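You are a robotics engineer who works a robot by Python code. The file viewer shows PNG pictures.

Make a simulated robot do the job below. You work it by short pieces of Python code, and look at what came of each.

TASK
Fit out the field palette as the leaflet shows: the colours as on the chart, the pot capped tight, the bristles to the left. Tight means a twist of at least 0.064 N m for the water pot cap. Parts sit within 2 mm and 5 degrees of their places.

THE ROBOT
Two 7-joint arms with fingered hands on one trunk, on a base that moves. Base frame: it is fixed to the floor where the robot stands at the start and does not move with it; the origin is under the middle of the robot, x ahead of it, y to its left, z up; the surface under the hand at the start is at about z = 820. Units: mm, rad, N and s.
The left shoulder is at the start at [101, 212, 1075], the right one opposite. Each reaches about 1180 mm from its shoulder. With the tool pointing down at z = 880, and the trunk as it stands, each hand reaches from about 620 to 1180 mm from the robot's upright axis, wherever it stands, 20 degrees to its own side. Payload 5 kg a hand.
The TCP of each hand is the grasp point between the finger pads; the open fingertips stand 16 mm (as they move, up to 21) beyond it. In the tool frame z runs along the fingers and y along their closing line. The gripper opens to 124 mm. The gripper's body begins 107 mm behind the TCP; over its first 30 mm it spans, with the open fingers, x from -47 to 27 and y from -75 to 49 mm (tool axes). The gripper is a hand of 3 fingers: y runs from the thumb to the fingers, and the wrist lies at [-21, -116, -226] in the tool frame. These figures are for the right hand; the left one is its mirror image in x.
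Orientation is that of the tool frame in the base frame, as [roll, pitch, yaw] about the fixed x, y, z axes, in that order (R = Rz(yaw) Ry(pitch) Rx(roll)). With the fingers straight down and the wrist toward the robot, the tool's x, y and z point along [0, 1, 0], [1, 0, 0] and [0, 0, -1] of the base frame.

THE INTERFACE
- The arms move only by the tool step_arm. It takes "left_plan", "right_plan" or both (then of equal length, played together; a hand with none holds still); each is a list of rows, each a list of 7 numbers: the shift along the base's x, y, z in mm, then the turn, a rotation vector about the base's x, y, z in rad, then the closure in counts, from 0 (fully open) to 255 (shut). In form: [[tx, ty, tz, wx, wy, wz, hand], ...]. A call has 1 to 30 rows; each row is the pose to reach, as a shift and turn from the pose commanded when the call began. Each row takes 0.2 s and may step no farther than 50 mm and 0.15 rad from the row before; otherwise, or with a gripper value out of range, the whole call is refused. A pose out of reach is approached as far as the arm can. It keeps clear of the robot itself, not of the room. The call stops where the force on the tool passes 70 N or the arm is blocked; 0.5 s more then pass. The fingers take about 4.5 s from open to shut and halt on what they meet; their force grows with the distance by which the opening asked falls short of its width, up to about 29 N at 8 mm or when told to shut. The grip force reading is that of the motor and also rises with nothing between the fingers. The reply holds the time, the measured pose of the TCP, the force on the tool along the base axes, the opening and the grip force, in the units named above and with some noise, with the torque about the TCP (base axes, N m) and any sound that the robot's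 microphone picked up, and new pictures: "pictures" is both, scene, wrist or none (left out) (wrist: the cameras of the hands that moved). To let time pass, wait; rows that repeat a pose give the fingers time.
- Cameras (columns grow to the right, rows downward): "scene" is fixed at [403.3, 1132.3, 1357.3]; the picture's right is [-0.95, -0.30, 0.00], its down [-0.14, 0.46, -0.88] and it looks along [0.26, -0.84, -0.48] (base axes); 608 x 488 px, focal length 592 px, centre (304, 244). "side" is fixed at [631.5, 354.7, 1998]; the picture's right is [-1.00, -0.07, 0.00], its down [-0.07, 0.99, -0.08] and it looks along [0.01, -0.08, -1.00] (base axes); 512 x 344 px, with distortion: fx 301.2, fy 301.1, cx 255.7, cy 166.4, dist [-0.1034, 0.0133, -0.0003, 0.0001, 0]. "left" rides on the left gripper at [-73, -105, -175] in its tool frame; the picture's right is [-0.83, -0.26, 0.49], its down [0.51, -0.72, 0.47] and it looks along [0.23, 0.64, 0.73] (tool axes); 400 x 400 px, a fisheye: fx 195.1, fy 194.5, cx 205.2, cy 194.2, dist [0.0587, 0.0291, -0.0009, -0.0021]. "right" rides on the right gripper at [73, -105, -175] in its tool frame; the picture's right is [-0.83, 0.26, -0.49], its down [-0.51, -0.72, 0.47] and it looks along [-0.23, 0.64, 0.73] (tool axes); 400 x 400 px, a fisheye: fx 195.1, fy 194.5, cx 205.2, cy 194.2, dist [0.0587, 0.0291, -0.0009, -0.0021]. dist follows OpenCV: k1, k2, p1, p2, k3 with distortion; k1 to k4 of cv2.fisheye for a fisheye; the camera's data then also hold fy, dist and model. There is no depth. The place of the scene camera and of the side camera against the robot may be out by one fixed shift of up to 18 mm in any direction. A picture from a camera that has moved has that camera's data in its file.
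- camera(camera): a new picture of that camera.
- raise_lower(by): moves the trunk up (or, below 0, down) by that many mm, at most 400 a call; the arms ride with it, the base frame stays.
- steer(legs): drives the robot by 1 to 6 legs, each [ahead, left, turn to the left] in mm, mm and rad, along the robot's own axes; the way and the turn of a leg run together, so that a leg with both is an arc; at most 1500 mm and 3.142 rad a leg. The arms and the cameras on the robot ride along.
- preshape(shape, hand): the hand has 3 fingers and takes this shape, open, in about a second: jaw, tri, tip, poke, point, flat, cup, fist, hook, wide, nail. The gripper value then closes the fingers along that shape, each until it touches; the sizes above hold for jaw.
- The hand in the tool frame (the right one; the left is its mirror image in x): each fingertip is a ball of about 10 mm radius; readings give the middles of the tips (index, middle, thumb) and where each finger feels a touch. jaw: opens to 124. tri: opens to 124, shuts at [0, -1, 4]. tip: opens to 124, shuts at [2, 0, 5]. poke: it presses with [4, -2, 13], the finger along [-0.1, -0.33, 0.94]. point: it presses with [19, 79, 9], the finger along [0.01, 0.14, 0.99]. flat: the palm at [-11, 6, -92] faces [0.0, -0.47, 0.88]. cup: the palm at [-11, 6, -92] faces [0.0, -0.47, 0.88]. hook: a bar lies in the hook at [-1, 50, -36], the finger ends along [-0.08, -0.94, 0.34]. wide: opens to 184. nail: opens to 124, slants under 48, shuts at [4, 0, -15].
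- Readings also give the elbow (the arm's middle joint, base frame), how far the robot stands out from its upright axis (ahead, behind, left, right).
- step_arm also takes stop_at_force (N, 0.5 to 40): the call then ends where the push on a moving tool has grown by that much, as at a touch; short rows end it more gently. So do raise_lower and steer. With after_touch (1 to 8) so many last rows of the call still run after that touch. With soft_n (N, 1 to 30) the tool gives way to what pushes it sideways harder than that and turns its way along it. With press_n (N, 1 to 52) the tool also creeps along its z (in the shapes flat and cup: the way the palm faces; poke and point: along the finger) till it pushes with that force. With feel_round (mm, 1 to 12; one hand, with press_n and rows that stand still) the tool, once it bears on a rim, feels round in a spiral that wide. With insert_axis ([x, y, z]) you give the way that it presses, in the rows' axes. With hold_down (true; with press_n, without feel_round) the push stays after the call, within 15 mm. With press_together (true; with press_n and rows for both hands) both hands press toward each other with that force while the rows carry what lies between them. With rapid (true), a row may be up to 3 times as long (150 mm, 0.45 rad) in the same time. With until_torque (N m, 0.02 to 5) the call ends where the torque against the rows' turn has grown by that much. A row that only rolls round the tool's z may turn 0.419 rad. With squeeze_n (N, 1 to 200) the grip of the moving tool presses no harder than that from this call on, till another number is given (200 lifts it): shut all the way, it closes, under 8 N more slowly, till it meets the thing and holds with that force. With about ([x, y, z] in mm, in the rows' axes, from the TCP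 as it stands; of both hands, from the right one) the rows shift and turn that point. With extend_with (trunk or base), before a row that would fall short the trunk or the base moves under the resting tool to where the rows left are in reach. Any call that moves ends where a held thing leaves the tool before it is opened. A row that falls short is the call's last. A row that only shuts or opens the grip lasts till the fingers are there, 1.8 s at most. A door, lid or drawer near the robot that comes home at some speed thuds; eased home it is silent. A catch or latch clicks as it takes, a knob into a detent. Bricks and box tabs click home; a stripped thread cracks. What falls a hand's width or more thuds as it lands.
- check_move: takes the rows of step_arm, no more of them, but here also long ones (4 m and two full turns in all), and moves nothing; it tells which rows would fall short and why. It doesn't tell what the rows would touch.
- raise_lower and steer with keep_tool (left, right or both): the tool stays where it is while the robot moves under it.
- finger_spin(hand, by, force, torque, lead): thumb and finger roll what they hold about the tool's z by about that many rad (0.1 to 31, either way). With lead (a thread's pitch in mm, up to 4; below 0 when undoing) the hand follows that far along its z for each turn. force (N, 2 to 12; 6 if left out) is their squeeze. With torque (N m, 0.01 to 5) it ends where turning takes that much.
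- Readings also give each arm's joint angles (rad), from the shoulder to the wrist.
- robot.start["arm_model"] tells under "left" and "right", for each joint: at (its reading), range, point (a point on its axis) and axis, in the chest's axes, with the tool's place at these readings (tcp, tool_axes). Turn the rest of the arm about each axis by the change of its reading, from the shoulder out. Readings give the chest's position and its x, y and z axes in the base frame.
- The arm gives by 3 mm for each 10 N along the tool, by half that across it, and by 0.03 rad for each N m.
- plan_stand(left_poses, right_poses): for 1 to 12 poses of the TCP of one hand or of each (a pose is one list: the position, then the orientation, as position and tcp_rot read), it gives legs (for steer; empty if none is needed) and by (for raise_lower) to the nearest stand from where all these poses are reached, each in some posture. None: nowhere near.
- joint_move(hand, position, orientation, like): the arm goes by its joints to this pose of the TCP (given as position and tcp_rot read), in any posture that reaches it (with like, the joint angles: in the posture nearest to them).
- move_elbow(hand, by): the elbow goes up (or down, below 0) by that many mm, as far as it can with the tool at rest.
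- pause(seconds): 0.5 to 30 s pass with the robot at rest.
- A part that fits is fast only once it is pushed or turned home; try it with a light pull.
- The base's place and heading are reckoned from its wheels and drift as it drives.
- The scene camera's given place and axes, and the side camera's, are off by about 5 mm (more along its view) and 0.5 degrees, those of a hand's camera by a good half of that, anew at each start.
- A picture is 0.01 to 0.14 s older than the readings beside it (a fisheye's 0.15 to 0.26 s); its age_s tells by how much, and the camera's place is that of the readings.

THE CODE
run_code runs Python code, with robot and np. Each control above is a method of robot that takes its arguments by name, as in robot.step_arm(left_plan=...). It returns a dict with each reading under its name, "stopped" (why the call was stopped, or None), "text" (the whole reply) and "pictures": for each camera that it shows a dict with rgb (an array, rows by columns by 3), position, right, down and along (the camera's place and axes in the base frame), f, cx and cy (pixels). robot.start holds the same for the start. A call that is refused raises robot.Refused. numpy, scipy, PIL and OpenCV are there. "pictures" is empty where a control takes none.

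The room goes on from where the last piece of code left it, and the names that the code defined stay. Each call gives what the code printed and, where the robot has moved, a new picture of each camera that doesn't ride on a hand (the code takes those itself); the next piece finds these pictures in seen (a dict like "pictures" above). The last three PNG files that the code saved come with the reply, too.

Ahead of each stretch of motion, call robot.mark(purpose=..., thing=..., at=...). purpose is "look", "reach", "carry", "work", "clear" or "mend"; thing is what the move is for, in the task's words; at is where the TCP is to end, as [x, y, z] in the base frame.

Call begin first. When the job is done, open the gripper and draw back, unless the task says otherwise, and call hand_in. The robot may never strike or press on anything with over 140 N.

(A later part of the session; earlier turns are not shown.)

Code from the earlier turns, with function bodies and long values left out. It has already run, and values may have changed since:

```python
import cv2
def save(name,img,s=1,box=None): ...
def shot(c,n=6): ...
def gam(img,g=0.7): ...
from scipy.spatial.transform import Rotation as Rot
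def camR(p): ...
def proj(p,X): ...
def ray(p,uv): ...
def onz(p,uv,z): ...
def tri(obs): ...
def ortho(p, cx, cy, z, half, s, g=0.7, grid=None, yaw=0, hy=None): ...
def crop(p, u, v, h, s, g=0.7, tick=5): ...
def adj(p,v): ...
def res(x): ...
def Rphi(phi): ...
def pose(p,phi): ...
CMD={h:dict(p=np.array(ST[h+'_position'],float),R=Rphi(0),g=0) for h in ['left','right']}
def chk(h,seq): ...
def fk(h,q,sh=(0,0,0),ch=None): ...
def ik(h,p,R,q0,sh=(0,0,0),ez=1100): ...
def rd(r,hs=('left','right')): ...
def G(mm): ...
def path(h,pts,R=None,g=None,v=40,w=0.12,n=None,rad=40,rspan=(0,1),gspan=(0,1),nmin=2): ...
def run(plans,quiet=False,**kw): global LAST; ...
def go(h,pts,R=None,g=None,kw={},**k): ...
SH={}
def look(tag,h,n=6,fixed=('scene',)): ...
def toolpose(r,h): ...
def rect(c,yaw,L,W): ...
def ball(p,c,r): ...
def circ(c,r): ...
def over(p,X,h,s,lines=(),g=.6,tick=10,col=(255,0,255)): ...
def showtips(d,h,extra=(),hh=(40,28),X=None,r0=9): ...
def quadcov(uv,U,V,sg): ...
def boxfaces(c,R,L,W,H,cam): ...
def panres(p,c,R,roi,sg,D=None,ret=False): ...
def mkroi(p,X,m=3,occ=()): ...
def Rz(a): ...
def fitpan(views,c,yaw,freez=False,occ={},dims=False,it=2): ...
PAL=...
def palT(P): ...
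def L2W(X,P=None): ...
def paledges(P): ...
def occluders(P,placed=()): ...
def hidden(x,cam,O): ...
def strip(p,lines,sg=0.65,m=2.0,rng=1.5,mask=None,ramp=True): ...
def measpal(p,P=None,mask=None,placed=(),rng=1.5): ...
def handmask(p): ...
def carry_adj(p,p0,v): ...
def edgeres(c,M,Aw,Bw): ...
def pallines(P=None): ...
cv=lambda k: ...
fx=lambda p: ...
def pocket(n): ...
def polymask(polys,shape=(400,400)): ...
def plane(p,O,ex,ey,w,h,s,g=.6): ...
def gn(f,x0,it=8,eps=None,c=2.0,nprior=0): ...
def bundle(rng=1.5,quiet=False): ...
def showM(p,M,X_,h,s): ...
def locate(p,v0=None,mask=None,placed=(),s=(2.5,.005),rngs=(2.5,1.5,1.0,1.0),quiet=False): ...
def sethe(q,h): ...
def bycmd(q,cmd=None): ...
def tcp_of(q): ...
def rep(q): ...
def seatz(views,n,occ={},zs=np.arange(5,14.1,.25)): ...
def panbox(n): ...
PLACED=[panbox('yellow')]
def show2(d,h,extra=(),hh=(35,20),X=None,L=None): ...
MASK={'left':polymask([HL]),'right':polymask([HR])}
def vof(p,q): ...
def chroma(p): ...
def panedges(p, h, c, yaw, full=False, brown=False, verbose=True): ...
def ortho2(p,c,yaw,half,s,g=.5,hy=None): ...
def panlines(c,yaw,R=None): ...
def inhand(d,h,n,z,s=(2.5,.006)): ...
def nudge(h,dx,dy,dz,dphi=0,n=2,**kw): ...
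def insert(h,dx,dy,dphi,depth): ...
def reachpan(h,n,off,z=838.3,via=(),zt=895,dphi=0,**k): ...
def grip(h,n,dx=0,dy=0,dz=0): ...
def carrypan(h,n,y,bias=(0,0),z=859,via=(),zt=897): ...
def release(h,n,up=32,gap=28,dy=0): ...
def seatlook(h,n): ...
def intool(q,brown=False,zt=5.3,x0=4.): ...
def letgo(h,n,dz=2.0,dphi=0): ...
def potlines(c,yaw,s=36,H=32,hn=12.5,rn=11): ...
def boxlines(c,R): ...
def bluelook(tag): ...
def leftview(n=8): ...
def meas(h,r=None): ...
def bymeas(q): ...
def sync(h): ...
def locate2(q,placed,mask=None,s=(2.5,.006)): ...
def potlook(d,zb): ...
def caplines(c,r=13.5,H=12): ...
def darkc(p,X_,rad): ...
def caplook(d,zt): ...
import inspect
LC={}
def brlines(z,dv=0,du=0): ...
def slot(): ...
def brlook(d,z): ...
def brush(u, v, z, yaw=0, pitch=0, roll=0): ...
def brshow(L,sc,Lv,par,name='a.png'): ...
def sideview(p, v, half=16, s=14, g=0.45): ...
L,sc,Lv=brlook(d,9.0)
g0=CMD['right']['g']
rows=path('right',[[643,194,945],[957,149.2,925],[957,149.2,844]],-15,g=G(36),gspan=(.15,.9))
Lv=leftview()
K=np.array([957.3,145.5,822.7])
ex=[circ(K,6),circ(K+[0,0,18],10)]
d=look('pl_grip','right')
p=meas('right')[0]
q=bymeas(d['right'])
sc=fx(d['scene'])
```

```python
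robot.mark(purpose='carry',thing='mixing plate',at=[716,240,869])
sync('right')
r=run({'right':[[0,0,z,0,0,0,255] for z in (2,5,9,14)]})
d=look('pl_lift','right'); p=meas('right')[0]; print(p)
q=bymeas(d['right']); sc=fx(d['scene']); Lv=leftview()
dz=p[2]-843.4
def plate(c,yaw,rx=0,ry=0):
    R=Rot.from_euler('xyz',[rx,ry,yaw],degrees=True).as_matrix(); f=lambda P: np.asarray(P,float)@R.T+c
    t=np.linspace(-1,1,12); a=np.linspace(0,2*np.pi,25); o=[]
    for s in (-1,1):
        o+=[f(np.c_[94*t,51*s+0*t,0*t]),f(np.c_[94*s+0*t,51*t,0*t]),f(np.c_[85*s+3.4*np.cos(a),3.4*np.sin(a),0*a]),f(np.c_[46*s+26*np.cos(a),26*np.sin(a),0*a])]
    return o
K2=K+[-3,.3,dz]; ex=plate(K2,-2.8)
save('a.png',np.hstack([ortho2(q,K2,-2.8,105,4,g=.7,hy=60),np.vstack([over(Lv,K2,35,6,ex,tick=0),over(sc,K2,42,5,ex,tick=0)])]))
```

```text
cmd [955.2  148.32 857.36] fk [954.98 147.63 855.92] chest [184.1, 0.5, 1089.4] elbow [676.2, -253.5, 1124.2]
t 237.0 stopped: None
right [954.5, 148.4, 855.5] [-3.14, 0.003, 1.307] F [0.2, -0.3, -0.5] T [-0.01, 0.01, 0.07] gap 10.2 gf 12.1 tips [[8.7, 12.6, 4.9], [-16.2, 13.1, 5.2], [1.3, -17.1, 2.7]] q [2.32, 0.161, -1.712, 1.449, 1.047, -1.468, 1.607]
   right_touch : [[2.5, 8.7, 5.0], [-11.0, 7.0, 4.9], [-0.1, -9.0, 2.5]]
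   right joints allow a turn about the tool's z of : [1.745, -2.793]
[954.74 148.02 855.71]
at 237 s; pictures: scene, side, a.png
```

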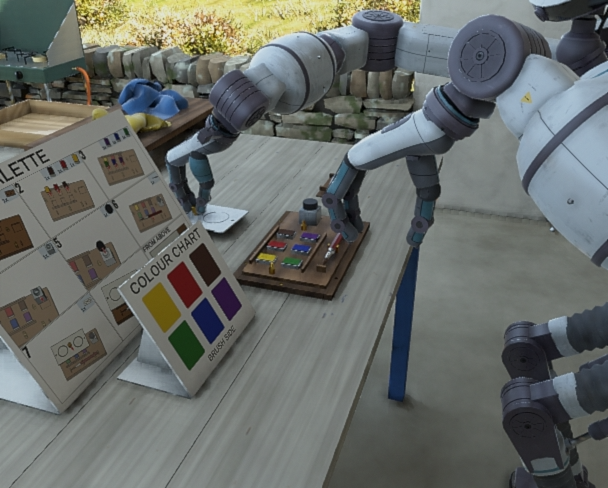

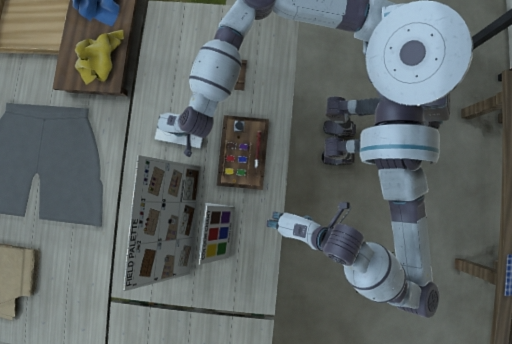

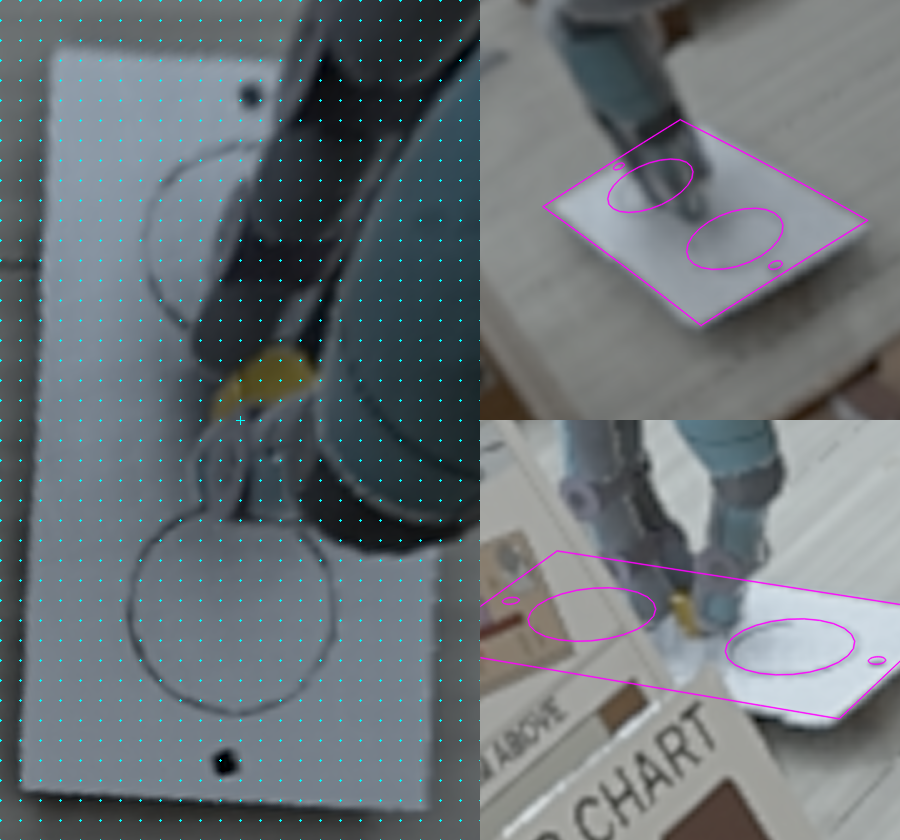

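```python
from scipy.ndimage import map_coordinates, gaussian_filter1d
from scipy.optimize import least_squares
def f2w(P,c,yaw): return np.asarray(P,float)@Rot.from_euler('z',yaw,degrees=True).as_matrix().T+c
poly=np.array([(295,0),(262,100),(235,170),(182,320),(182,500),(200,530),(300,538),(370,565),(480,565),(480,0)],float)
poly=np.vstack([np.linspace(poly[i],poly[(i+1)%len(poly)],6) for i in range(len(poly))])
PM=np.zeros((400,400),np.uint8); cv2.fillPoly(PM,[np.round(proj(q,f2w(np.c_[(420-poly[:,1])/4,(240-poly[:,0])/4,0*poly[:,0]],K2,-2.8))).astype(np.int32)],1)
DIM=np.array([94.,50.7,46.,26.,85.])
def PT(v): return v[:3],Rot.from_euler('xyz',v[3:6],degrees=True).as_matrix()
def rays(p,px):
    o=np.array(p['position']); D=np.array([onz(p,x,800.)-o for x in px]); return o,D
def pfeat(p,v,D,rng,mask):
    c,R=PT(v); I=np.asarray(p['rgb'],float).mean(2); F=[]; t=np.arange(-rng-1.5,rng+1.51,.1)
    def samp(P):
        px=proj(p,np.c_[P,0*P[:,0]]@R.T+c); return px,map_coordinates(I,px[:,::-1].T,order=3,mode='nearest')
    S=[]
    for s in(-1,1):
        S+=[(0,s,np.array([s*D[0],b]),np.array([s,0.])) for b in np.linspace(-45,45,13)]
        S+=[(1,s,np.array([a,s*D[1]]),np.array([0.,s])) for a in np.linspace(-88,88,19)]
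        S+=[(2,s,np.array([s*D[2]+D[3]*np.cos(a),D[3]*np.sin(a)]),np.array([np.cos(a),np.sin(a)])) for a in np.linspace(0,2*np.pi,36,endpoint=False)]
    ok=lambda px:(px.min()>2 and px[:,0].max()<I.shape[1]-3 and px[:,1].max()<I.shape[0]-3 and (mask is None or not mask[px[:,1].astype(int),px[:,0].astype(int)].any()))
    for k,s,P,n in S:
        px,y=samp(P+t[:,None]*n)
        if not ok(px): continue
        e=-gaussian_filter1d(y,6,order=1) if k<2 else gaussian_filter1d(y,7,order=2)
        i=np.argmax(e[15:-15])+15
        if i in(15,len(t)-16): continue
        F.append((k,s,px[i]))
    for s in(-1,1):
        g=np.arange(-6,6.1,.4); A,B=np.meshgrid(g,g); m=A**2+B**2<(4+min(rng,2))**2; P=np.c_[s*D[4]+A[m],B[m]]; px,y=samp(P)
        w=np.clip(np.percentile(y,70)-y-.3*(np.percentile(y,70)-y.min()),0,None)
        if mask is not None: w=w*(1-mask[px[:,1].astype(int),px[:,0].astype(int)])
        F.append((3,s,(px*w[:,None]).sum(0)/w.sum()))
    return F
def pres(v,D,F,o,Dr):
    c,R=PT(v); ol=(o-c)@R; dl=Dr@R; r=[]
    for (k,s,_),dd in zip(F,dl):
        zz=-.7 if k==3 else 0
        a,b,_=ol+dd*(zz-ol[2])/dd[2]
        if k==0: r.append(.6*(s*a-D[0]))
        elif k==1: r.append(.6*(s*b-D[1]))
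        elif k==2: r.append(np.hypot(a-s*D[2],b)-D[3])
        else: r+=[a-s*D[4],b]
    return np.array(r)
def pfit(p,v,free=(0,1,2,3,4,5),dims=False,mask=PM,D=None):
    v=np.array(v,float); D=(DIM if D is None else D).copy(); free=list(free)
    for rng in(5,3,1.5,1.5):
        F=pfeat(p,v,D,rng,mask); o,Dr=rays(p,[f[2] for f in F])
        def un(x):
            w=v.copy(); w[free]=x[:len(free)]; return w,(x[len(free):] if dims else D)
        s_=least_squares(lambda x:pres(*un(x),F,o,Dr),np.r_[v[free],D] if dims else v[free],loss='cauchy',f_scale=max(.25,rng/5)); v,D=un(s_.x)
    print('plate',np.round(v,2),np.round(D,2) if dims else '',len(F),'mad',round(np.median(abs(s_.fun)),2)); return v,D
qd=bymeas(SH['pl_down']['right']); qg=bymeas(SH['pl_grip']['right'])
v1,D1=pfit(qg,[954.5,145.6,822.7,0,0,-2.8],(0,1,5),True)
v2,D2=pfit(qg,[954.5,145.6,822.7,0,0,-2.8],(0,1,3,4,5),True)
v3,D3=pfit(qd,[957.3,145.6,822.7,0,0,-1.9],(0,1,3,4,5),True)
DIM=(D2+D3)/2
vl,_=pfit(q,[955.5,146,835,0,0,-5.1])
# pins
ims=[]
for vv in(-85,85):
    C=L2W([0,vv,0]); e=[circ(C,5),circ(C+[0,0,8.2],5),circ(C+[0,0,8.2],2.5),circ(C+[0,0,20],1.5)]
    Vs=[LC['purple_over'],LC['r_over'],LC['green_over'],LC['pot_over3'],L,LC['y_rel'],fx(SH['pl_down']['scene'])]
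    ims+=[np.hstack([over(k,C+[0,0,10],13,10,e_,tick=0) for k in Vs]) for e_ in (e,[])]
save('a.png',np.vstack(ims))
```

```text
plate [953.57 145.42 822.7    0.     0.    -2.86] [93.43 50.53 45.83 25.72 84.37] 88 mad 0.12
plate [953.39 145.32 822.7    0.7   -0.32  -2.74] [93.19 50.84 45.65 25.84 84.19] 87 mad 0.12
plate [956.88 145.68 822.7    0.36  -0.37  -1.67] [92.73 50.35 45.33 25.51 84.04] 87 mad 0.13
plate [952.1  146.45 835.94   1.16   1.25  -5.67]  89 mad 0.12
at 237 s; pictures: a.png
```

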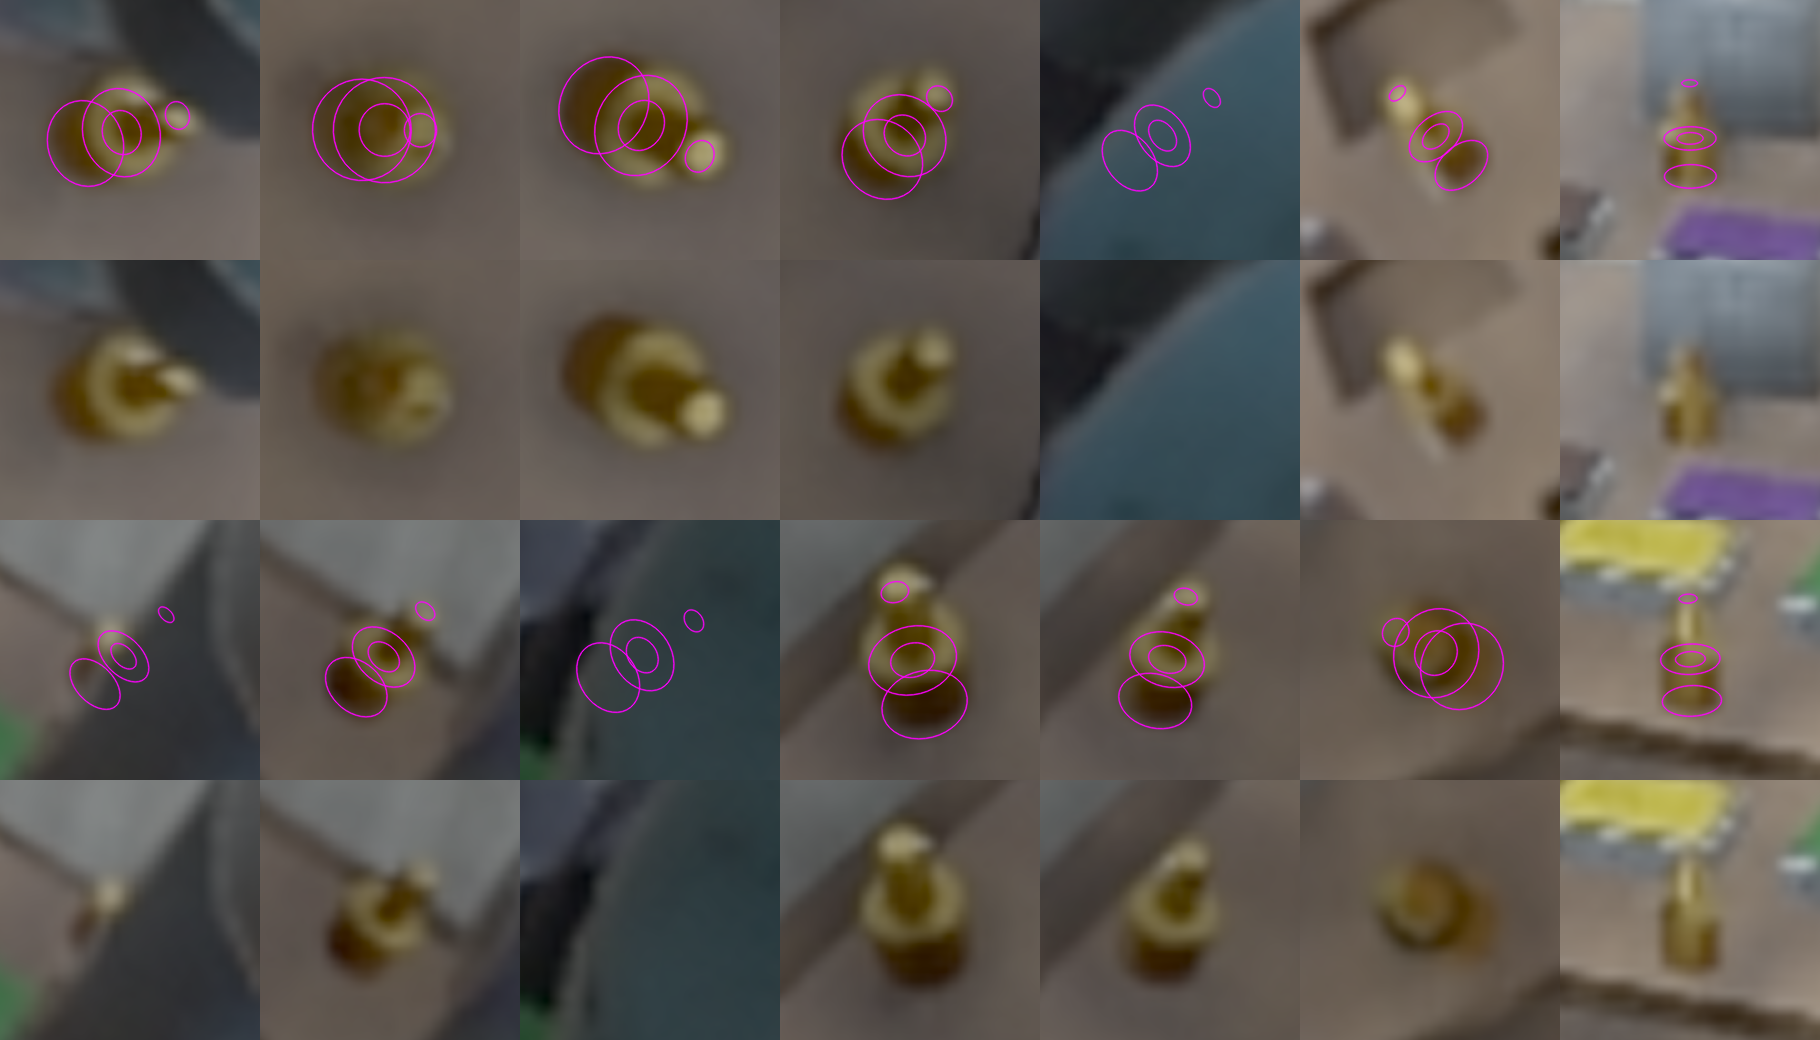

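```python
DIM=DIM*85/DIM[4]
vl,_=pfit(q,vl-[0,0,2,0,0,0])
sync('right')
pt,Rt=meas('right'); cp,Rp=PT(vl)
Rin=Rt.T@Rp; cin=Rt.T@(cp-pt); print('in tool',cin)
Rg=Rot.from_euler('z',PAL['yaw']+90,degrees=True).as_matrix()@Rot.from_euler('xy',[.25,-.2],degrees=True).as_matrix()
Rtool=Rg@Rin.T; ptool=L2W([0,0,30.5])+[.5,.8,0]-Rtool@cin
Rcmd=Rtool@Rt.T@CMD['right']['R']
print(ptool,Rot.from_matrix(Rtool).as_euler('xyz'))
p0=CMD['right']['p']
rows=path('right',[[p0[0]-10,p0[1],930],[800,165,932],[ptool[0],ptool[1],930],ptool],Rcmd,v=24,w=.11,rspan=(.12,.88))
print(len(rows))
cor=np.array([[a,b,-3] for a in(-94,94) for b in np.linspace(-51,51,9)]+[[a,b,-3] for b in(-51,51) for a in np.linspace(-94,94,13)])
A_,B_=np.array([854,283,822.]),np.array([1000,276,1083.])
leaf=np.array([A_+(B_-A_)*t+[dx,y,0] for t in np.linspace(0,1,40) for y in np.arange(0,150,5) for dx in(0,20,50)])
pot=np.array([L2W([u,-124.4+v,z]) for u in np.linspace(-18,18,7) for v in np.linspace(-18,18,7) for z in(10,20,30,43)])
from scipy.spatial.distance import cdist
for w in rows:
    Rr=Rot.from_rotvec(w[3:6]).as_matrix()@Rt; P=(cor@Rin.T+cin)@Rr.T+pt+w[:3]
    print(np.round(w[:3]),round(np.degrees(w[5])),round(cdist(P,leaf).min()),round(cdist(P,pot).min()))
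print(robot.check_move(right_plan=rows)['text'][:500])
```

```text
plate [952.94 145.45 833.89   1.2    1.28  -5.69]  89 mad 0.13
in tool [-2.88 -1.04 21.83]
[717.04 241.18 889.67] [3.12 0.02 2.96]
25
[-0.  0.  2.] 0 77 120
[-1.  0.  7.] 0 77 118
[-2.  0. 15.] 0 77 117
[-4.  0. 27.] 0 78 115
[-6.  0. 43.] 1 79 113
[-13.   1.  59.] 7 84 111
[-26.   2.  70.] 13 79 100
[-43.   4.  74.] 19 67 85
[-60.   6.  75.] 26 52 67
[-77.   8.  75.] 32 42 51
[-94.  10.  75.] 38 33 37
[-111.   12.   76.] 44 29 29
[-128.   15.   76.] 50 41 28
[-145.   20.   76.] 57 50 27
[-161.   27.   76.] 63 52 27
[-175.   36.   76.] 69 47 26
[-188.   48.   75.] 75 48 26
[-201.   59.   75.] 82 63 26
[-214.   71.   75.] 88 82 25
[-226.   82.   71.] 94 99 21
[-235.   90.   61.] 95 103 15
[-238.   93.   50.] 95 99 13
[-238.   93.   41.] 95 95 14
[-238.   93.   36.] 95 93 13
[-238.   93.   34.] 95 92 14
every row is in reach
right fingertips at the last pose, as now bent (base frame): [[711.0, 254.0, 886.0], [735.0, 251.0, 886.0], [713.0, 225.0, 887.0]]
at 237 s; pictures: scene, side
```

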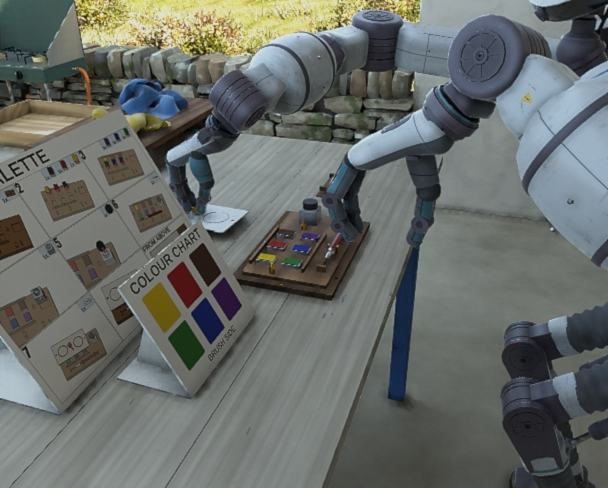

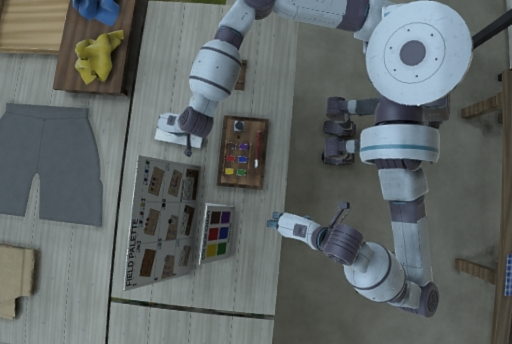

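```python
r=run({'right':rows})
def pins():
    o=[]
    for vv in(-85,85):
        C=L2W([0,vv,0]); o+=[circ(C+[0,0,10.5],5),circ(C+[0,0,20.5],1.5)]
    return o
def platelook(d):
    q=bymeas(d['right']); pt,Rt=meas('right')
    v0=np.r_[pt+Rt@cin,Rot.from_matrix(Rt@Rin).as_euler('xyz',degrees=True)]; print('pred',v0)
    v,_=pfit(q,v0); c,R=PT(v)
    t=np.linspace(-1,1,10); B=np.vstack([np.c_[98*t,55+0*t],np.c_[98+0*t,-55*t],np.c_[-98*t,-55+0*t],np.c_[-98+0*t,55*t]])
    m=np.zeros((400,400),np.uint8); cv2.fillPoly(m,[np.round(proj(q,np.c_[B,0*B[:,0]-1]@R.T+c)).astype(np.int32)],1)
    return q,v,m
d=look('pl_over','right',fixed=('scene','side'))
q,v,m=platelook(d)
print(type(MASK['right']),np.shape(MASK['right'])); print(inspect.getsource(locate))
sc=fx(d['scene']); Lv=leftview(); C=L2W([0,0,20])
save('a.png',gam(q['rgb'],.5),3)
ex=plate(v[:3],v[5],v[3],v[4])+pins()
save('b.png',np.hstack([over(sc,C,55,7,ex,tick=0),over(Lv,C,55,7,ex,tick=0)]))
```

```text
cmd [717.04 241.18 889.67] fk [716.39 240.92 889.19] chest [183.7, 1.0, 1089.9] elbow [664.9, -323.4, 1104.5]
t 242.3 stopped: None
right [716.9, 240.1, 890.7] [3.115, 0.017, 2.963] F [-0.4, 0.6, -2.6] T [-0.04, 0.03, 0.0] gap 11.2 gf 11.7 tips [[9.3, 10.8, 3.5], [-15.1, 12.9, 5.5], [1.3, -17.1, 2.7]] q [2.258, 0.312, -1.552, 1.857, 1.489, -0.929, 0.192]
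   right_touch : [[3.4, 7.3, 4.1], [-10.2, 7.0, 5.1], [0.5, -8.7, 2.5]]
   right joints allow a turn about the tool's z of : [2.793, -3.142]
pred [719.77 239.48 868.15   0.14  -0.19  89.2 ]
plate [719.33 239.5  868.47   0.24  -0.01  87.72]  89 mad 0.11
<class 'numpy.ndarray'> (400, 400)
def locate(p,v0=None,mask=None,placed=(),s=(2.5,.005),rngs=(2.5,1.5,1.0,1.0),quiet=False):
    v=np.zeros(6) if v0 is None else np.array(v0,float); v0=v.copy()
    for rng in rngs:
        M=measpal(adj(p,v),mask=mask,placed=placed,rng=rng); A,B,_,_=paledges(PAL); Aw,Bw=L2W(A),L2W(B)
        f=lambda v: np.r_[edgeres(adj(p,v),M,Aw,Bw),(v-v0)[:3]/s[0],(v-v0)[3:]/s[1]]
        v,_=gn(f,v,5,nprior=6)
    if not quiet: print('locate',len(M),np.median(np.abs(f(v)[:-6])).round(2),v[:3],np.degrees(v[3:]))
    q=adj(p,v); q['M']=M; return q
at 242 s; pictures: scene, side, a.png, b.png
```

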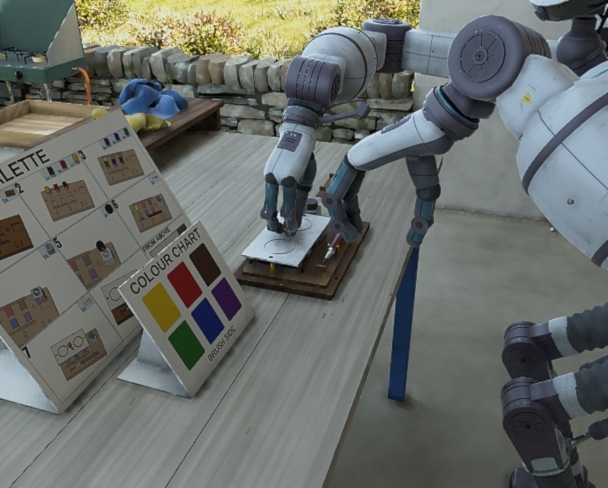

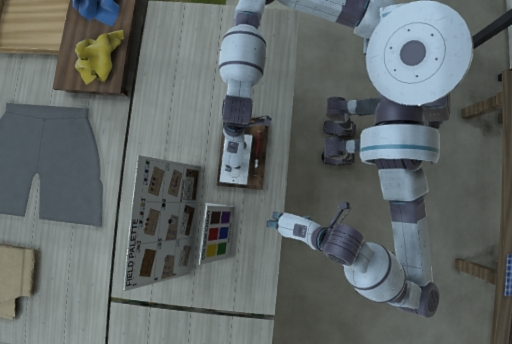

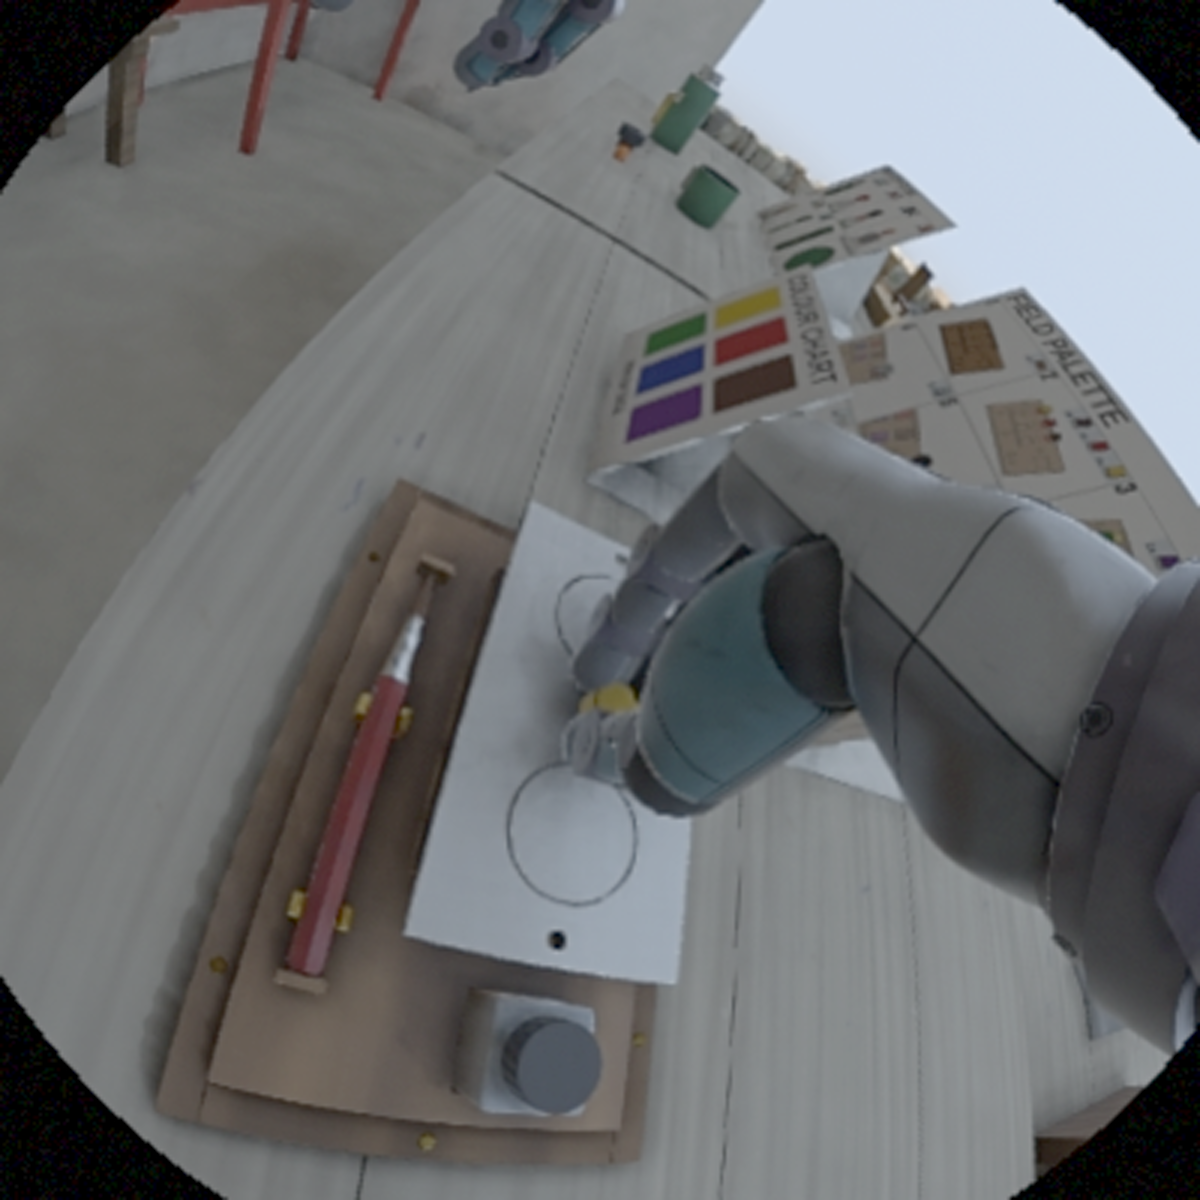

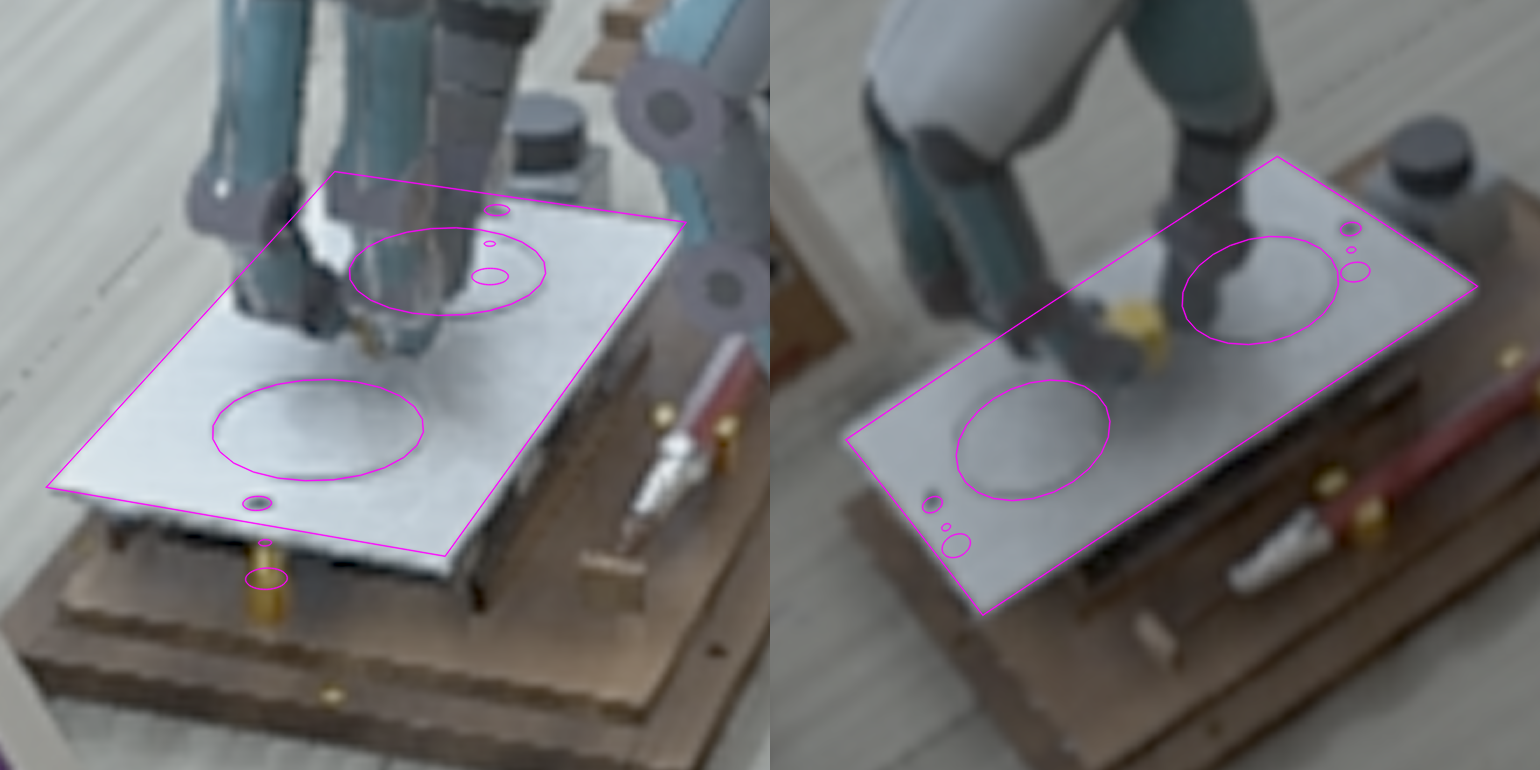

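```python
print(MASK['right'].dtype, MASK['right'].mean(), MASK['right'][220,300], MASK['right'][300,50])
save('a.png',np.vstack([ortho2(q,L2W([-77.2,-30,9]),PAL['yaw'],20,7,g=.55,hy=100),ortho2(q,L2W([-77.2,-95,9]),PAL['yaw'],18,20,g=.55,hy=35)]))
```

```text
bool 0.17314375 True False
at 242 s; pictures: a.png
```

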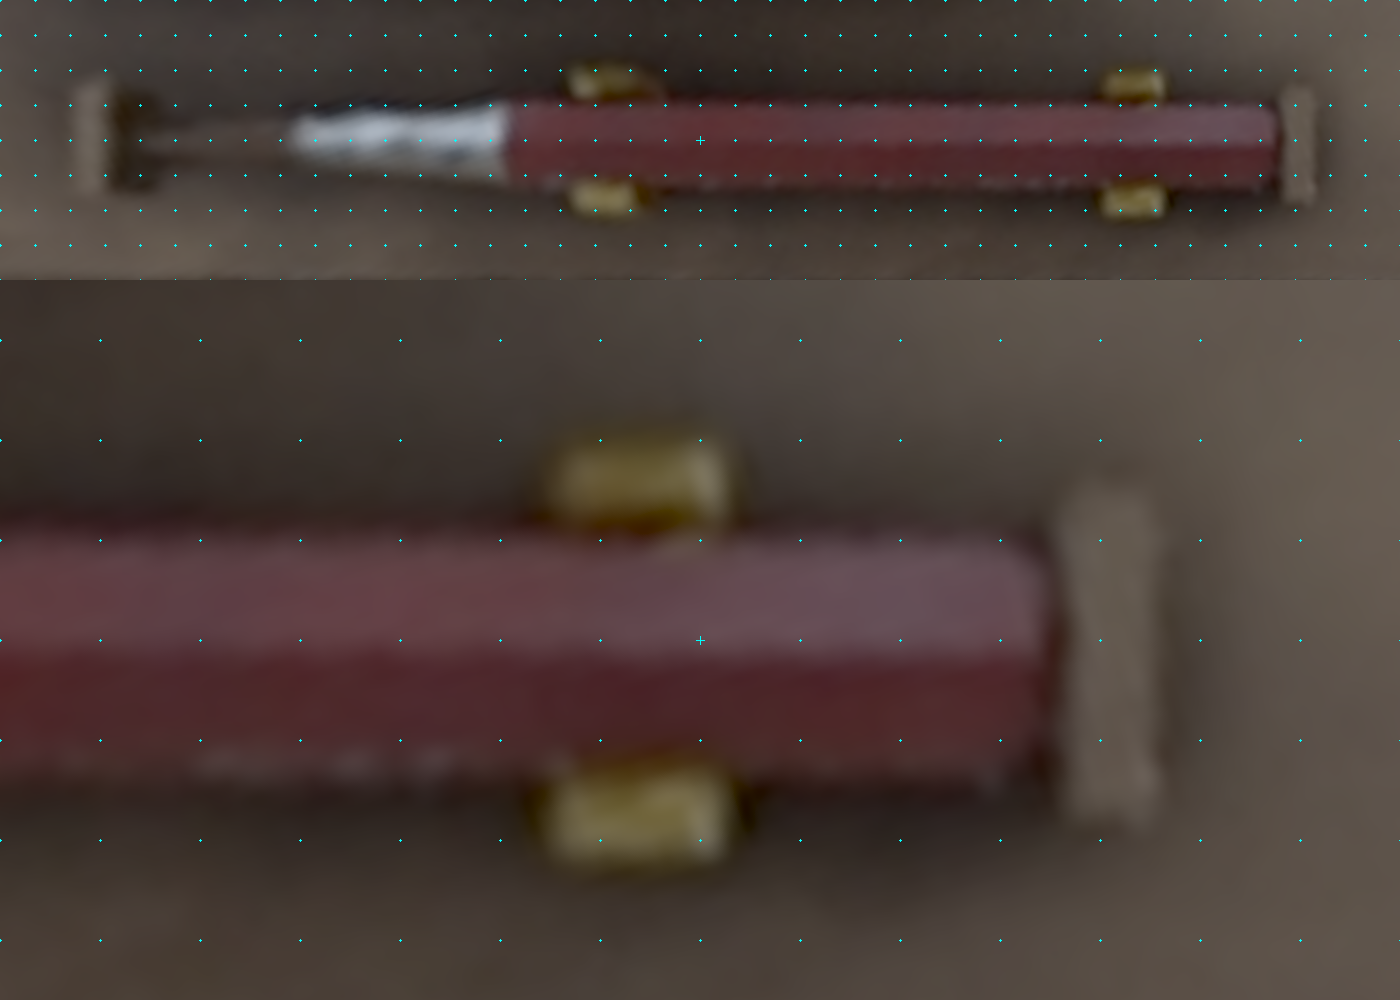

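```python
def holes(v):
    c,R=PT(v); t,Rp_=palT(PAL); return (np.array([[-85,0,0],[85,0,0],[0,0,0]])@R.T+c-t)@Rp_
def platemeas(d):
    q,v,m=platelook(d)
    P=np.array([L2W([u,-124.4+w,z]) for u in(-21,21) for w in(-21,21) for z in(0,44)])
    m2=m.copy(); cv2.fillConvexPoly(m2,cv2.convexHull(np.round(proj(q,P)).astype(np.int32)),1)
    L=locate2(d['right'],PLACED,mask=MASK['right']|(m2>0)); vL,_=pfit(L,v)
    sc=fx(d['scene']); Lv=leftview()
    print('robot',holes(v).round(1).tolist()); print('hand ',holes(vL).round(1).tolist())
    c,R=PT(vL); out=[]
    for p_,pol in((sc,[[25,-60],[20,-25],[15,10],[-30,14],[-100,0],[-100,-60]]),(Lv,[[60,-60],[30,-10],[10,18],[-25,14],[-70,-5],[-80,-60]])):
        mm=np.zeros(p_['rgb'].shape[:2],np.uint8); cv2.fillPoly(mm,[np.round(proj(p_,np.c_[np.array(pol,float),np.zeros(len(pol))]@R.T+c)).astype(np.int32)],1)
        w,_=pfit(p_,vL,(0,1,5),mask=mm); print(p_['name'],holes(w).round(1).tolist())
    ex=plate(vL[:3],vL[5],vL[3],vL[4])+pins(); C=L2W([0,0,20])
    save('a.png',np.hstack([ortho2(L,L2W([0,-85,holes(vL)[0][2]]),PAL['yaw'],15,14,g=.6),over(sc,L2W([0,85,18]),14,15,ex,tick=0),over(sc,L2W([0,85,18]),14,15,tick=0)]))
    save('b.png',np.hstack([over(sc,C,55,7,ex,tick=0),over(Lv,C,55,7,ex,tick=0)]))
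    return L,vL,sc,Lv
L,vL,sc,Lv=platemeas(d)
A,B,_,_=paledges(PAL)
save('c.png',over(L,L2W([-20,-50,0]),130,4,[L2W(np.linspace(a,b,5)) for a,b in zip(A,B)]+slot(),tick=0))
```

```text
pred [719.77 239.48 868.15   0.14  -0.19  89.2 ]
plate [719.33 239.5  868.47   0.24  -0.01  87.72]  89 mad 0.11
locate 21 88 [1.51 0.17 0.65 0.08 0.32 0.23]
plate [719.39 240.3  868.74   0.58  -0.07  87.95]  89 mad 0.11
robot [[-2.2, -84.8, 31.1], [1.6, 85.1, 31.1], [-0.3, 0.1, 31.1]]
hand  [[-1.8, -84.0, 31.3], [1.3, 85.9, 31.5], [-0.2, 0.9, 31.4]]
code116:32: RuntimeWarning: invalid value encountered in divide
  F.append((3,s,(px*w[:,None]).sum(0)/w.sum()))
Traceback (most recent call last):
  File "code120", line 18, in <module>
    L,vL,sc,Lv=platemeas(d)
               ~~~~~~~~~^^^
  File "code120", line 13, in platemeas
    w,_=pfit(p_,vL,(0,1,5),mask=mm); print(p_['name'],holes(w).round(1).tolist())
        ~~~~^^^^^^^^^^^^^^^^^^^^^^^
  File "code116", line 50, in pfit
    s_=least_squares(lambda x:pres(*un(x),F,o,Dr),np.r_[v[free],D] if dims else v[free],loss='cauchy',f_scale=max(.25,rng/5)); v,D=un(s_.x)
ValueError: Residuals are not finite in the initial point.
at 242 s; pictures: none, as the robot has not moved
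```

```python
_pf=pfeat
def pfeat(*a):
    with np.errstate(all='ignore'): return [f for f in _pf(*a) if np.isfinite(f[2]).all()]
L,vL,sc,Lv=platemeas(d)
A,B,_,_=paledges(PAL)
save('c.png',over(L,L2W([-20,-50,0]),130,4,[L2W(np.linspace(a,b,5)) for a,b in zip(A,B)]+slot(),tick=0))
```

```text
pred [719.77 239.48 868.15   0.14  -0.19  89.2 ]
plate [719.33 239.5  868.47   0.24  -0.01  87.72]  89 mad 0.11
locate 21 88 [1.51 0.17 0.65 0.08 0.32 0.23]
plate [719.39 240.3  868.74   0.58  -0.07  87.95]  89 mad 0.11
robot [[-2.2, -84.8, 31.1], [1.6, 85.1, 31.1], [-0.3, 0.1, 31.1]]
hand  [[-1.8, -84.0, 31.3], [1.3, 85.9, 31.5], [-0.2, 0.9, 31.4]]
plate [718.2  239.57 868.74   0.58  -0.07  87.09]  66 mad 0.34
scene [[-4.3, -84.8, 31.3], [1.4, 85.2, 31.5], [-1.4, 0.2, 31.4]]
plate [720.63 239.28 868.74   0.58  -0.07  87.37]  67 mad 0.38
left [[-1.4, -85.0, 31.3], [3.4, 84.9, 31.5], [1.0, -0.1, 31.4]]
at 242 s; pictures: a.png, b.png, c.png
```

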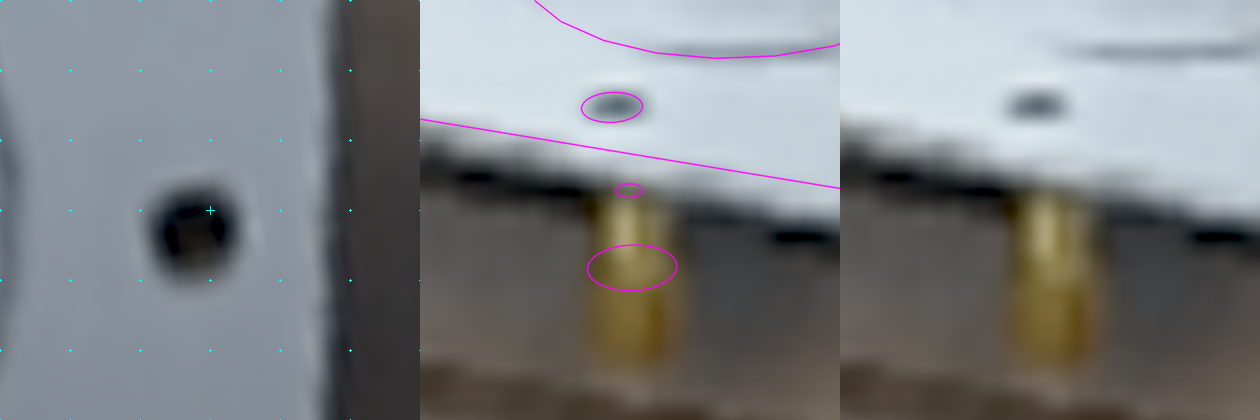

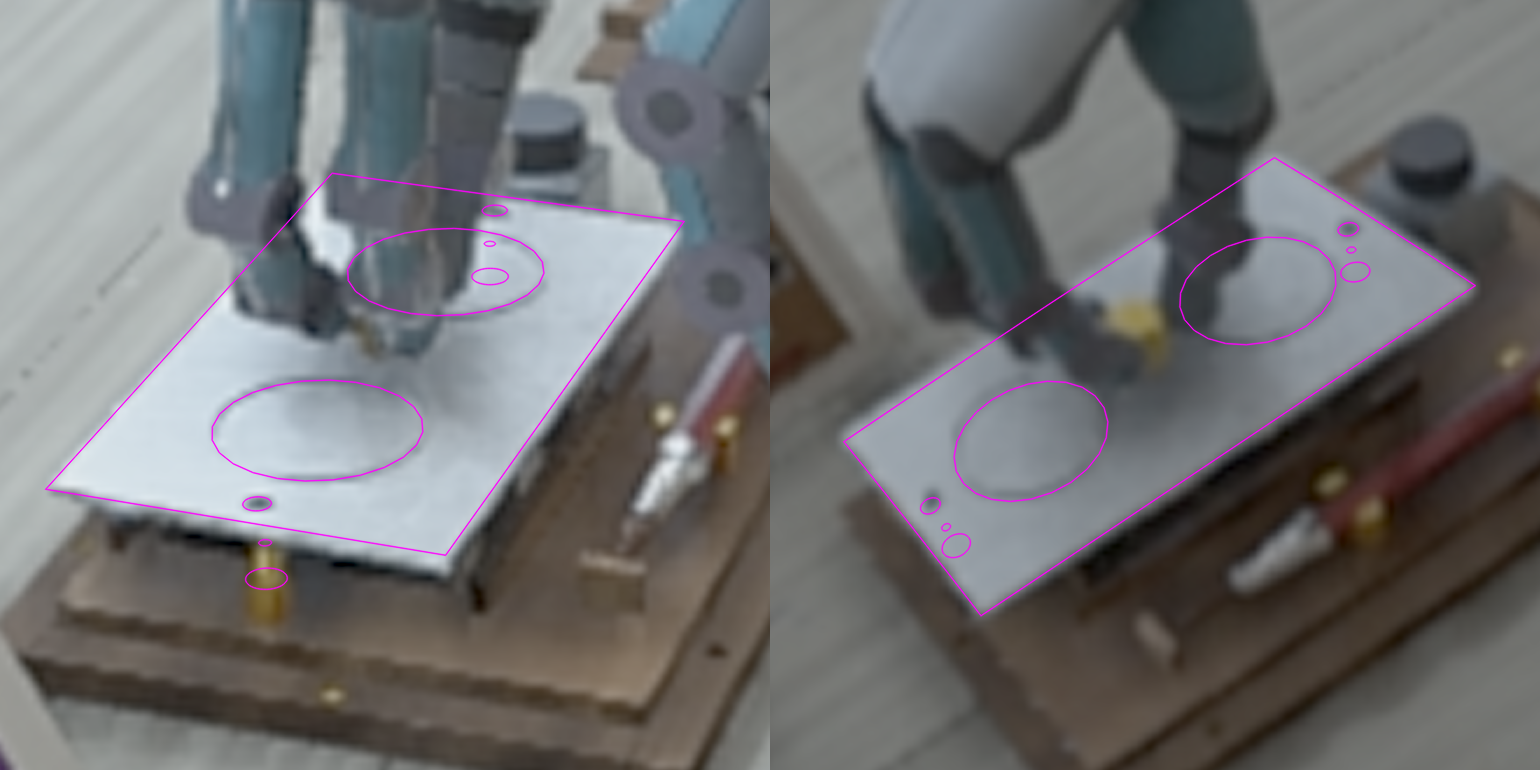

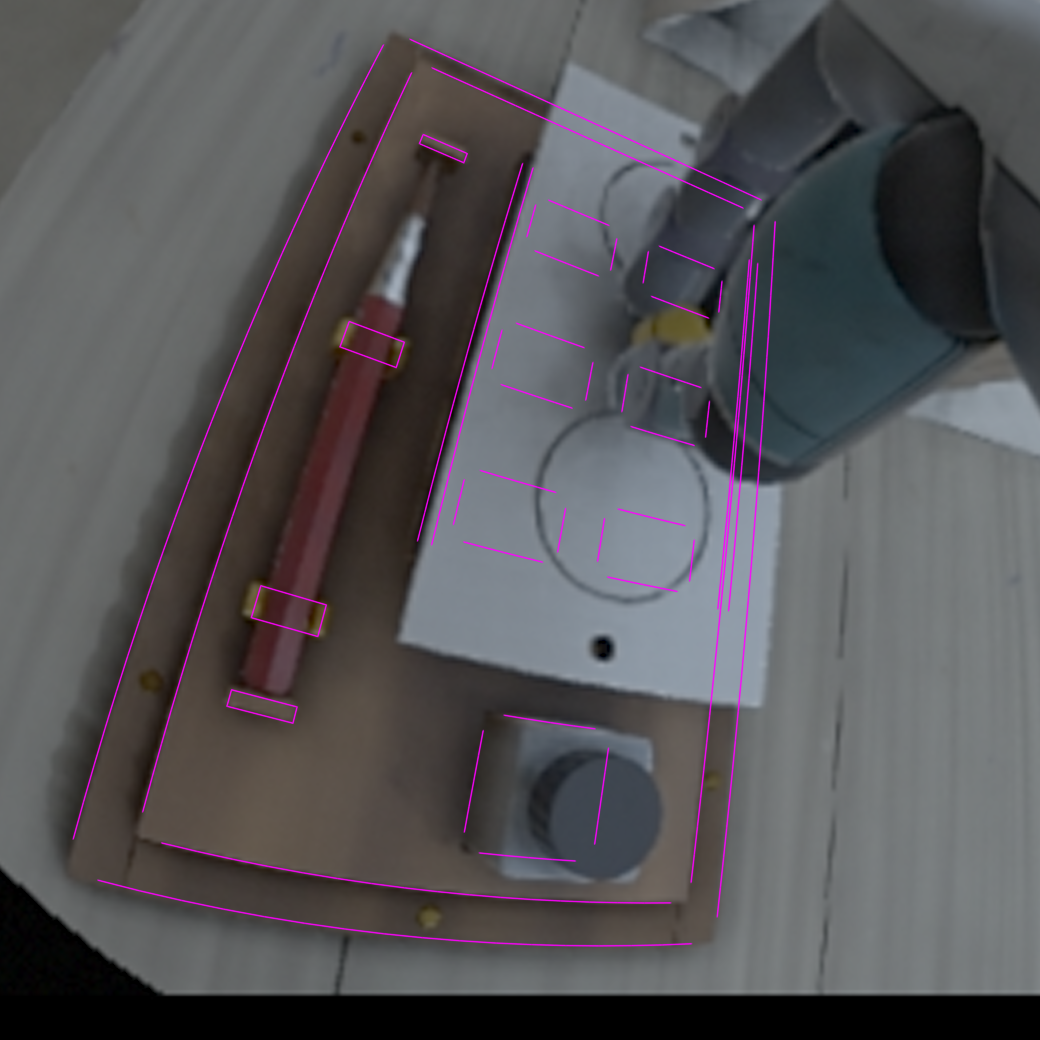

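```python
r=nudge('right',.4,-.5,-5.5,dphi=1.15,n=3)
d=look('pl_over2','right')
L,vL,sc,Lv=platemeas(d)
```

```text
cmd [717.44 240.68 884.17] fk [716.51 240.84 884.88] chest [183.6, 0.8, 1089.9] elbow [665.9, -322.6, 1099.5]
t 243.2 stopped: None
right [716.8, 240.8, 884.3] [3.115, 0.017, 2.975] F [-0.2, -0.7, -1.2] T [0.02, 0.02, 0.03] gap 11.1 gf 11.7 tips [[8.5, 11.8, 4.9], [-15.1, 12.9, 5.5], [1.3, -17.1, 2.7]] q [2.25, 0.312, -1.553, 1.854, 1.492, -0.925, 0.171]
   right_touch : [[3.4, 6.6, 4.0], [-10.7, 6.4, 4.7], [0.0, -9.2, 3.0]]
   right joints allow a turn about the tool's z of : [2.793, -2.967]
pred [719.79 239.83 862.79   0.14  -0.19  89.89]
plate [719.55 239.85 863.02   0.08   0.2   87.82]  87 mad 0.12
locate 20 93 [ 2.37 -0.39  0.79 -0.03  0.41  0.27]
plate [720.06 239.78 863.15   0.56   0.27  88.1 ]  87 mad 0.11
robot [[-1.8, -84.5, 25.9], [1.7, 85.5, 25.4], [-0.1, 0.5, 25.7]]
hand  [[-0.9, -84.5, 26.2], [1.8, 85.4, 25.4], [0.4, 0.4, 25.8]]
plate [718.48 238.85 863.15   0.56   0.27  87.  ]  63 mad 0.4
scene [[-4.1, -85.5, 26.2], [1.8, 84.4, 25.4], [-1.1, -0.5, 25.8]]
plate [720.72 239.15 863.15   0.56   0.27  86.99]  69 mad 0.26
left [[-1.9, -85.1, 26.2], [4.1, 84.8, 25.4], [1.1, -0.2, 25.8]]
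at 243 s; pictures: scene, side, a.png, b.png
```

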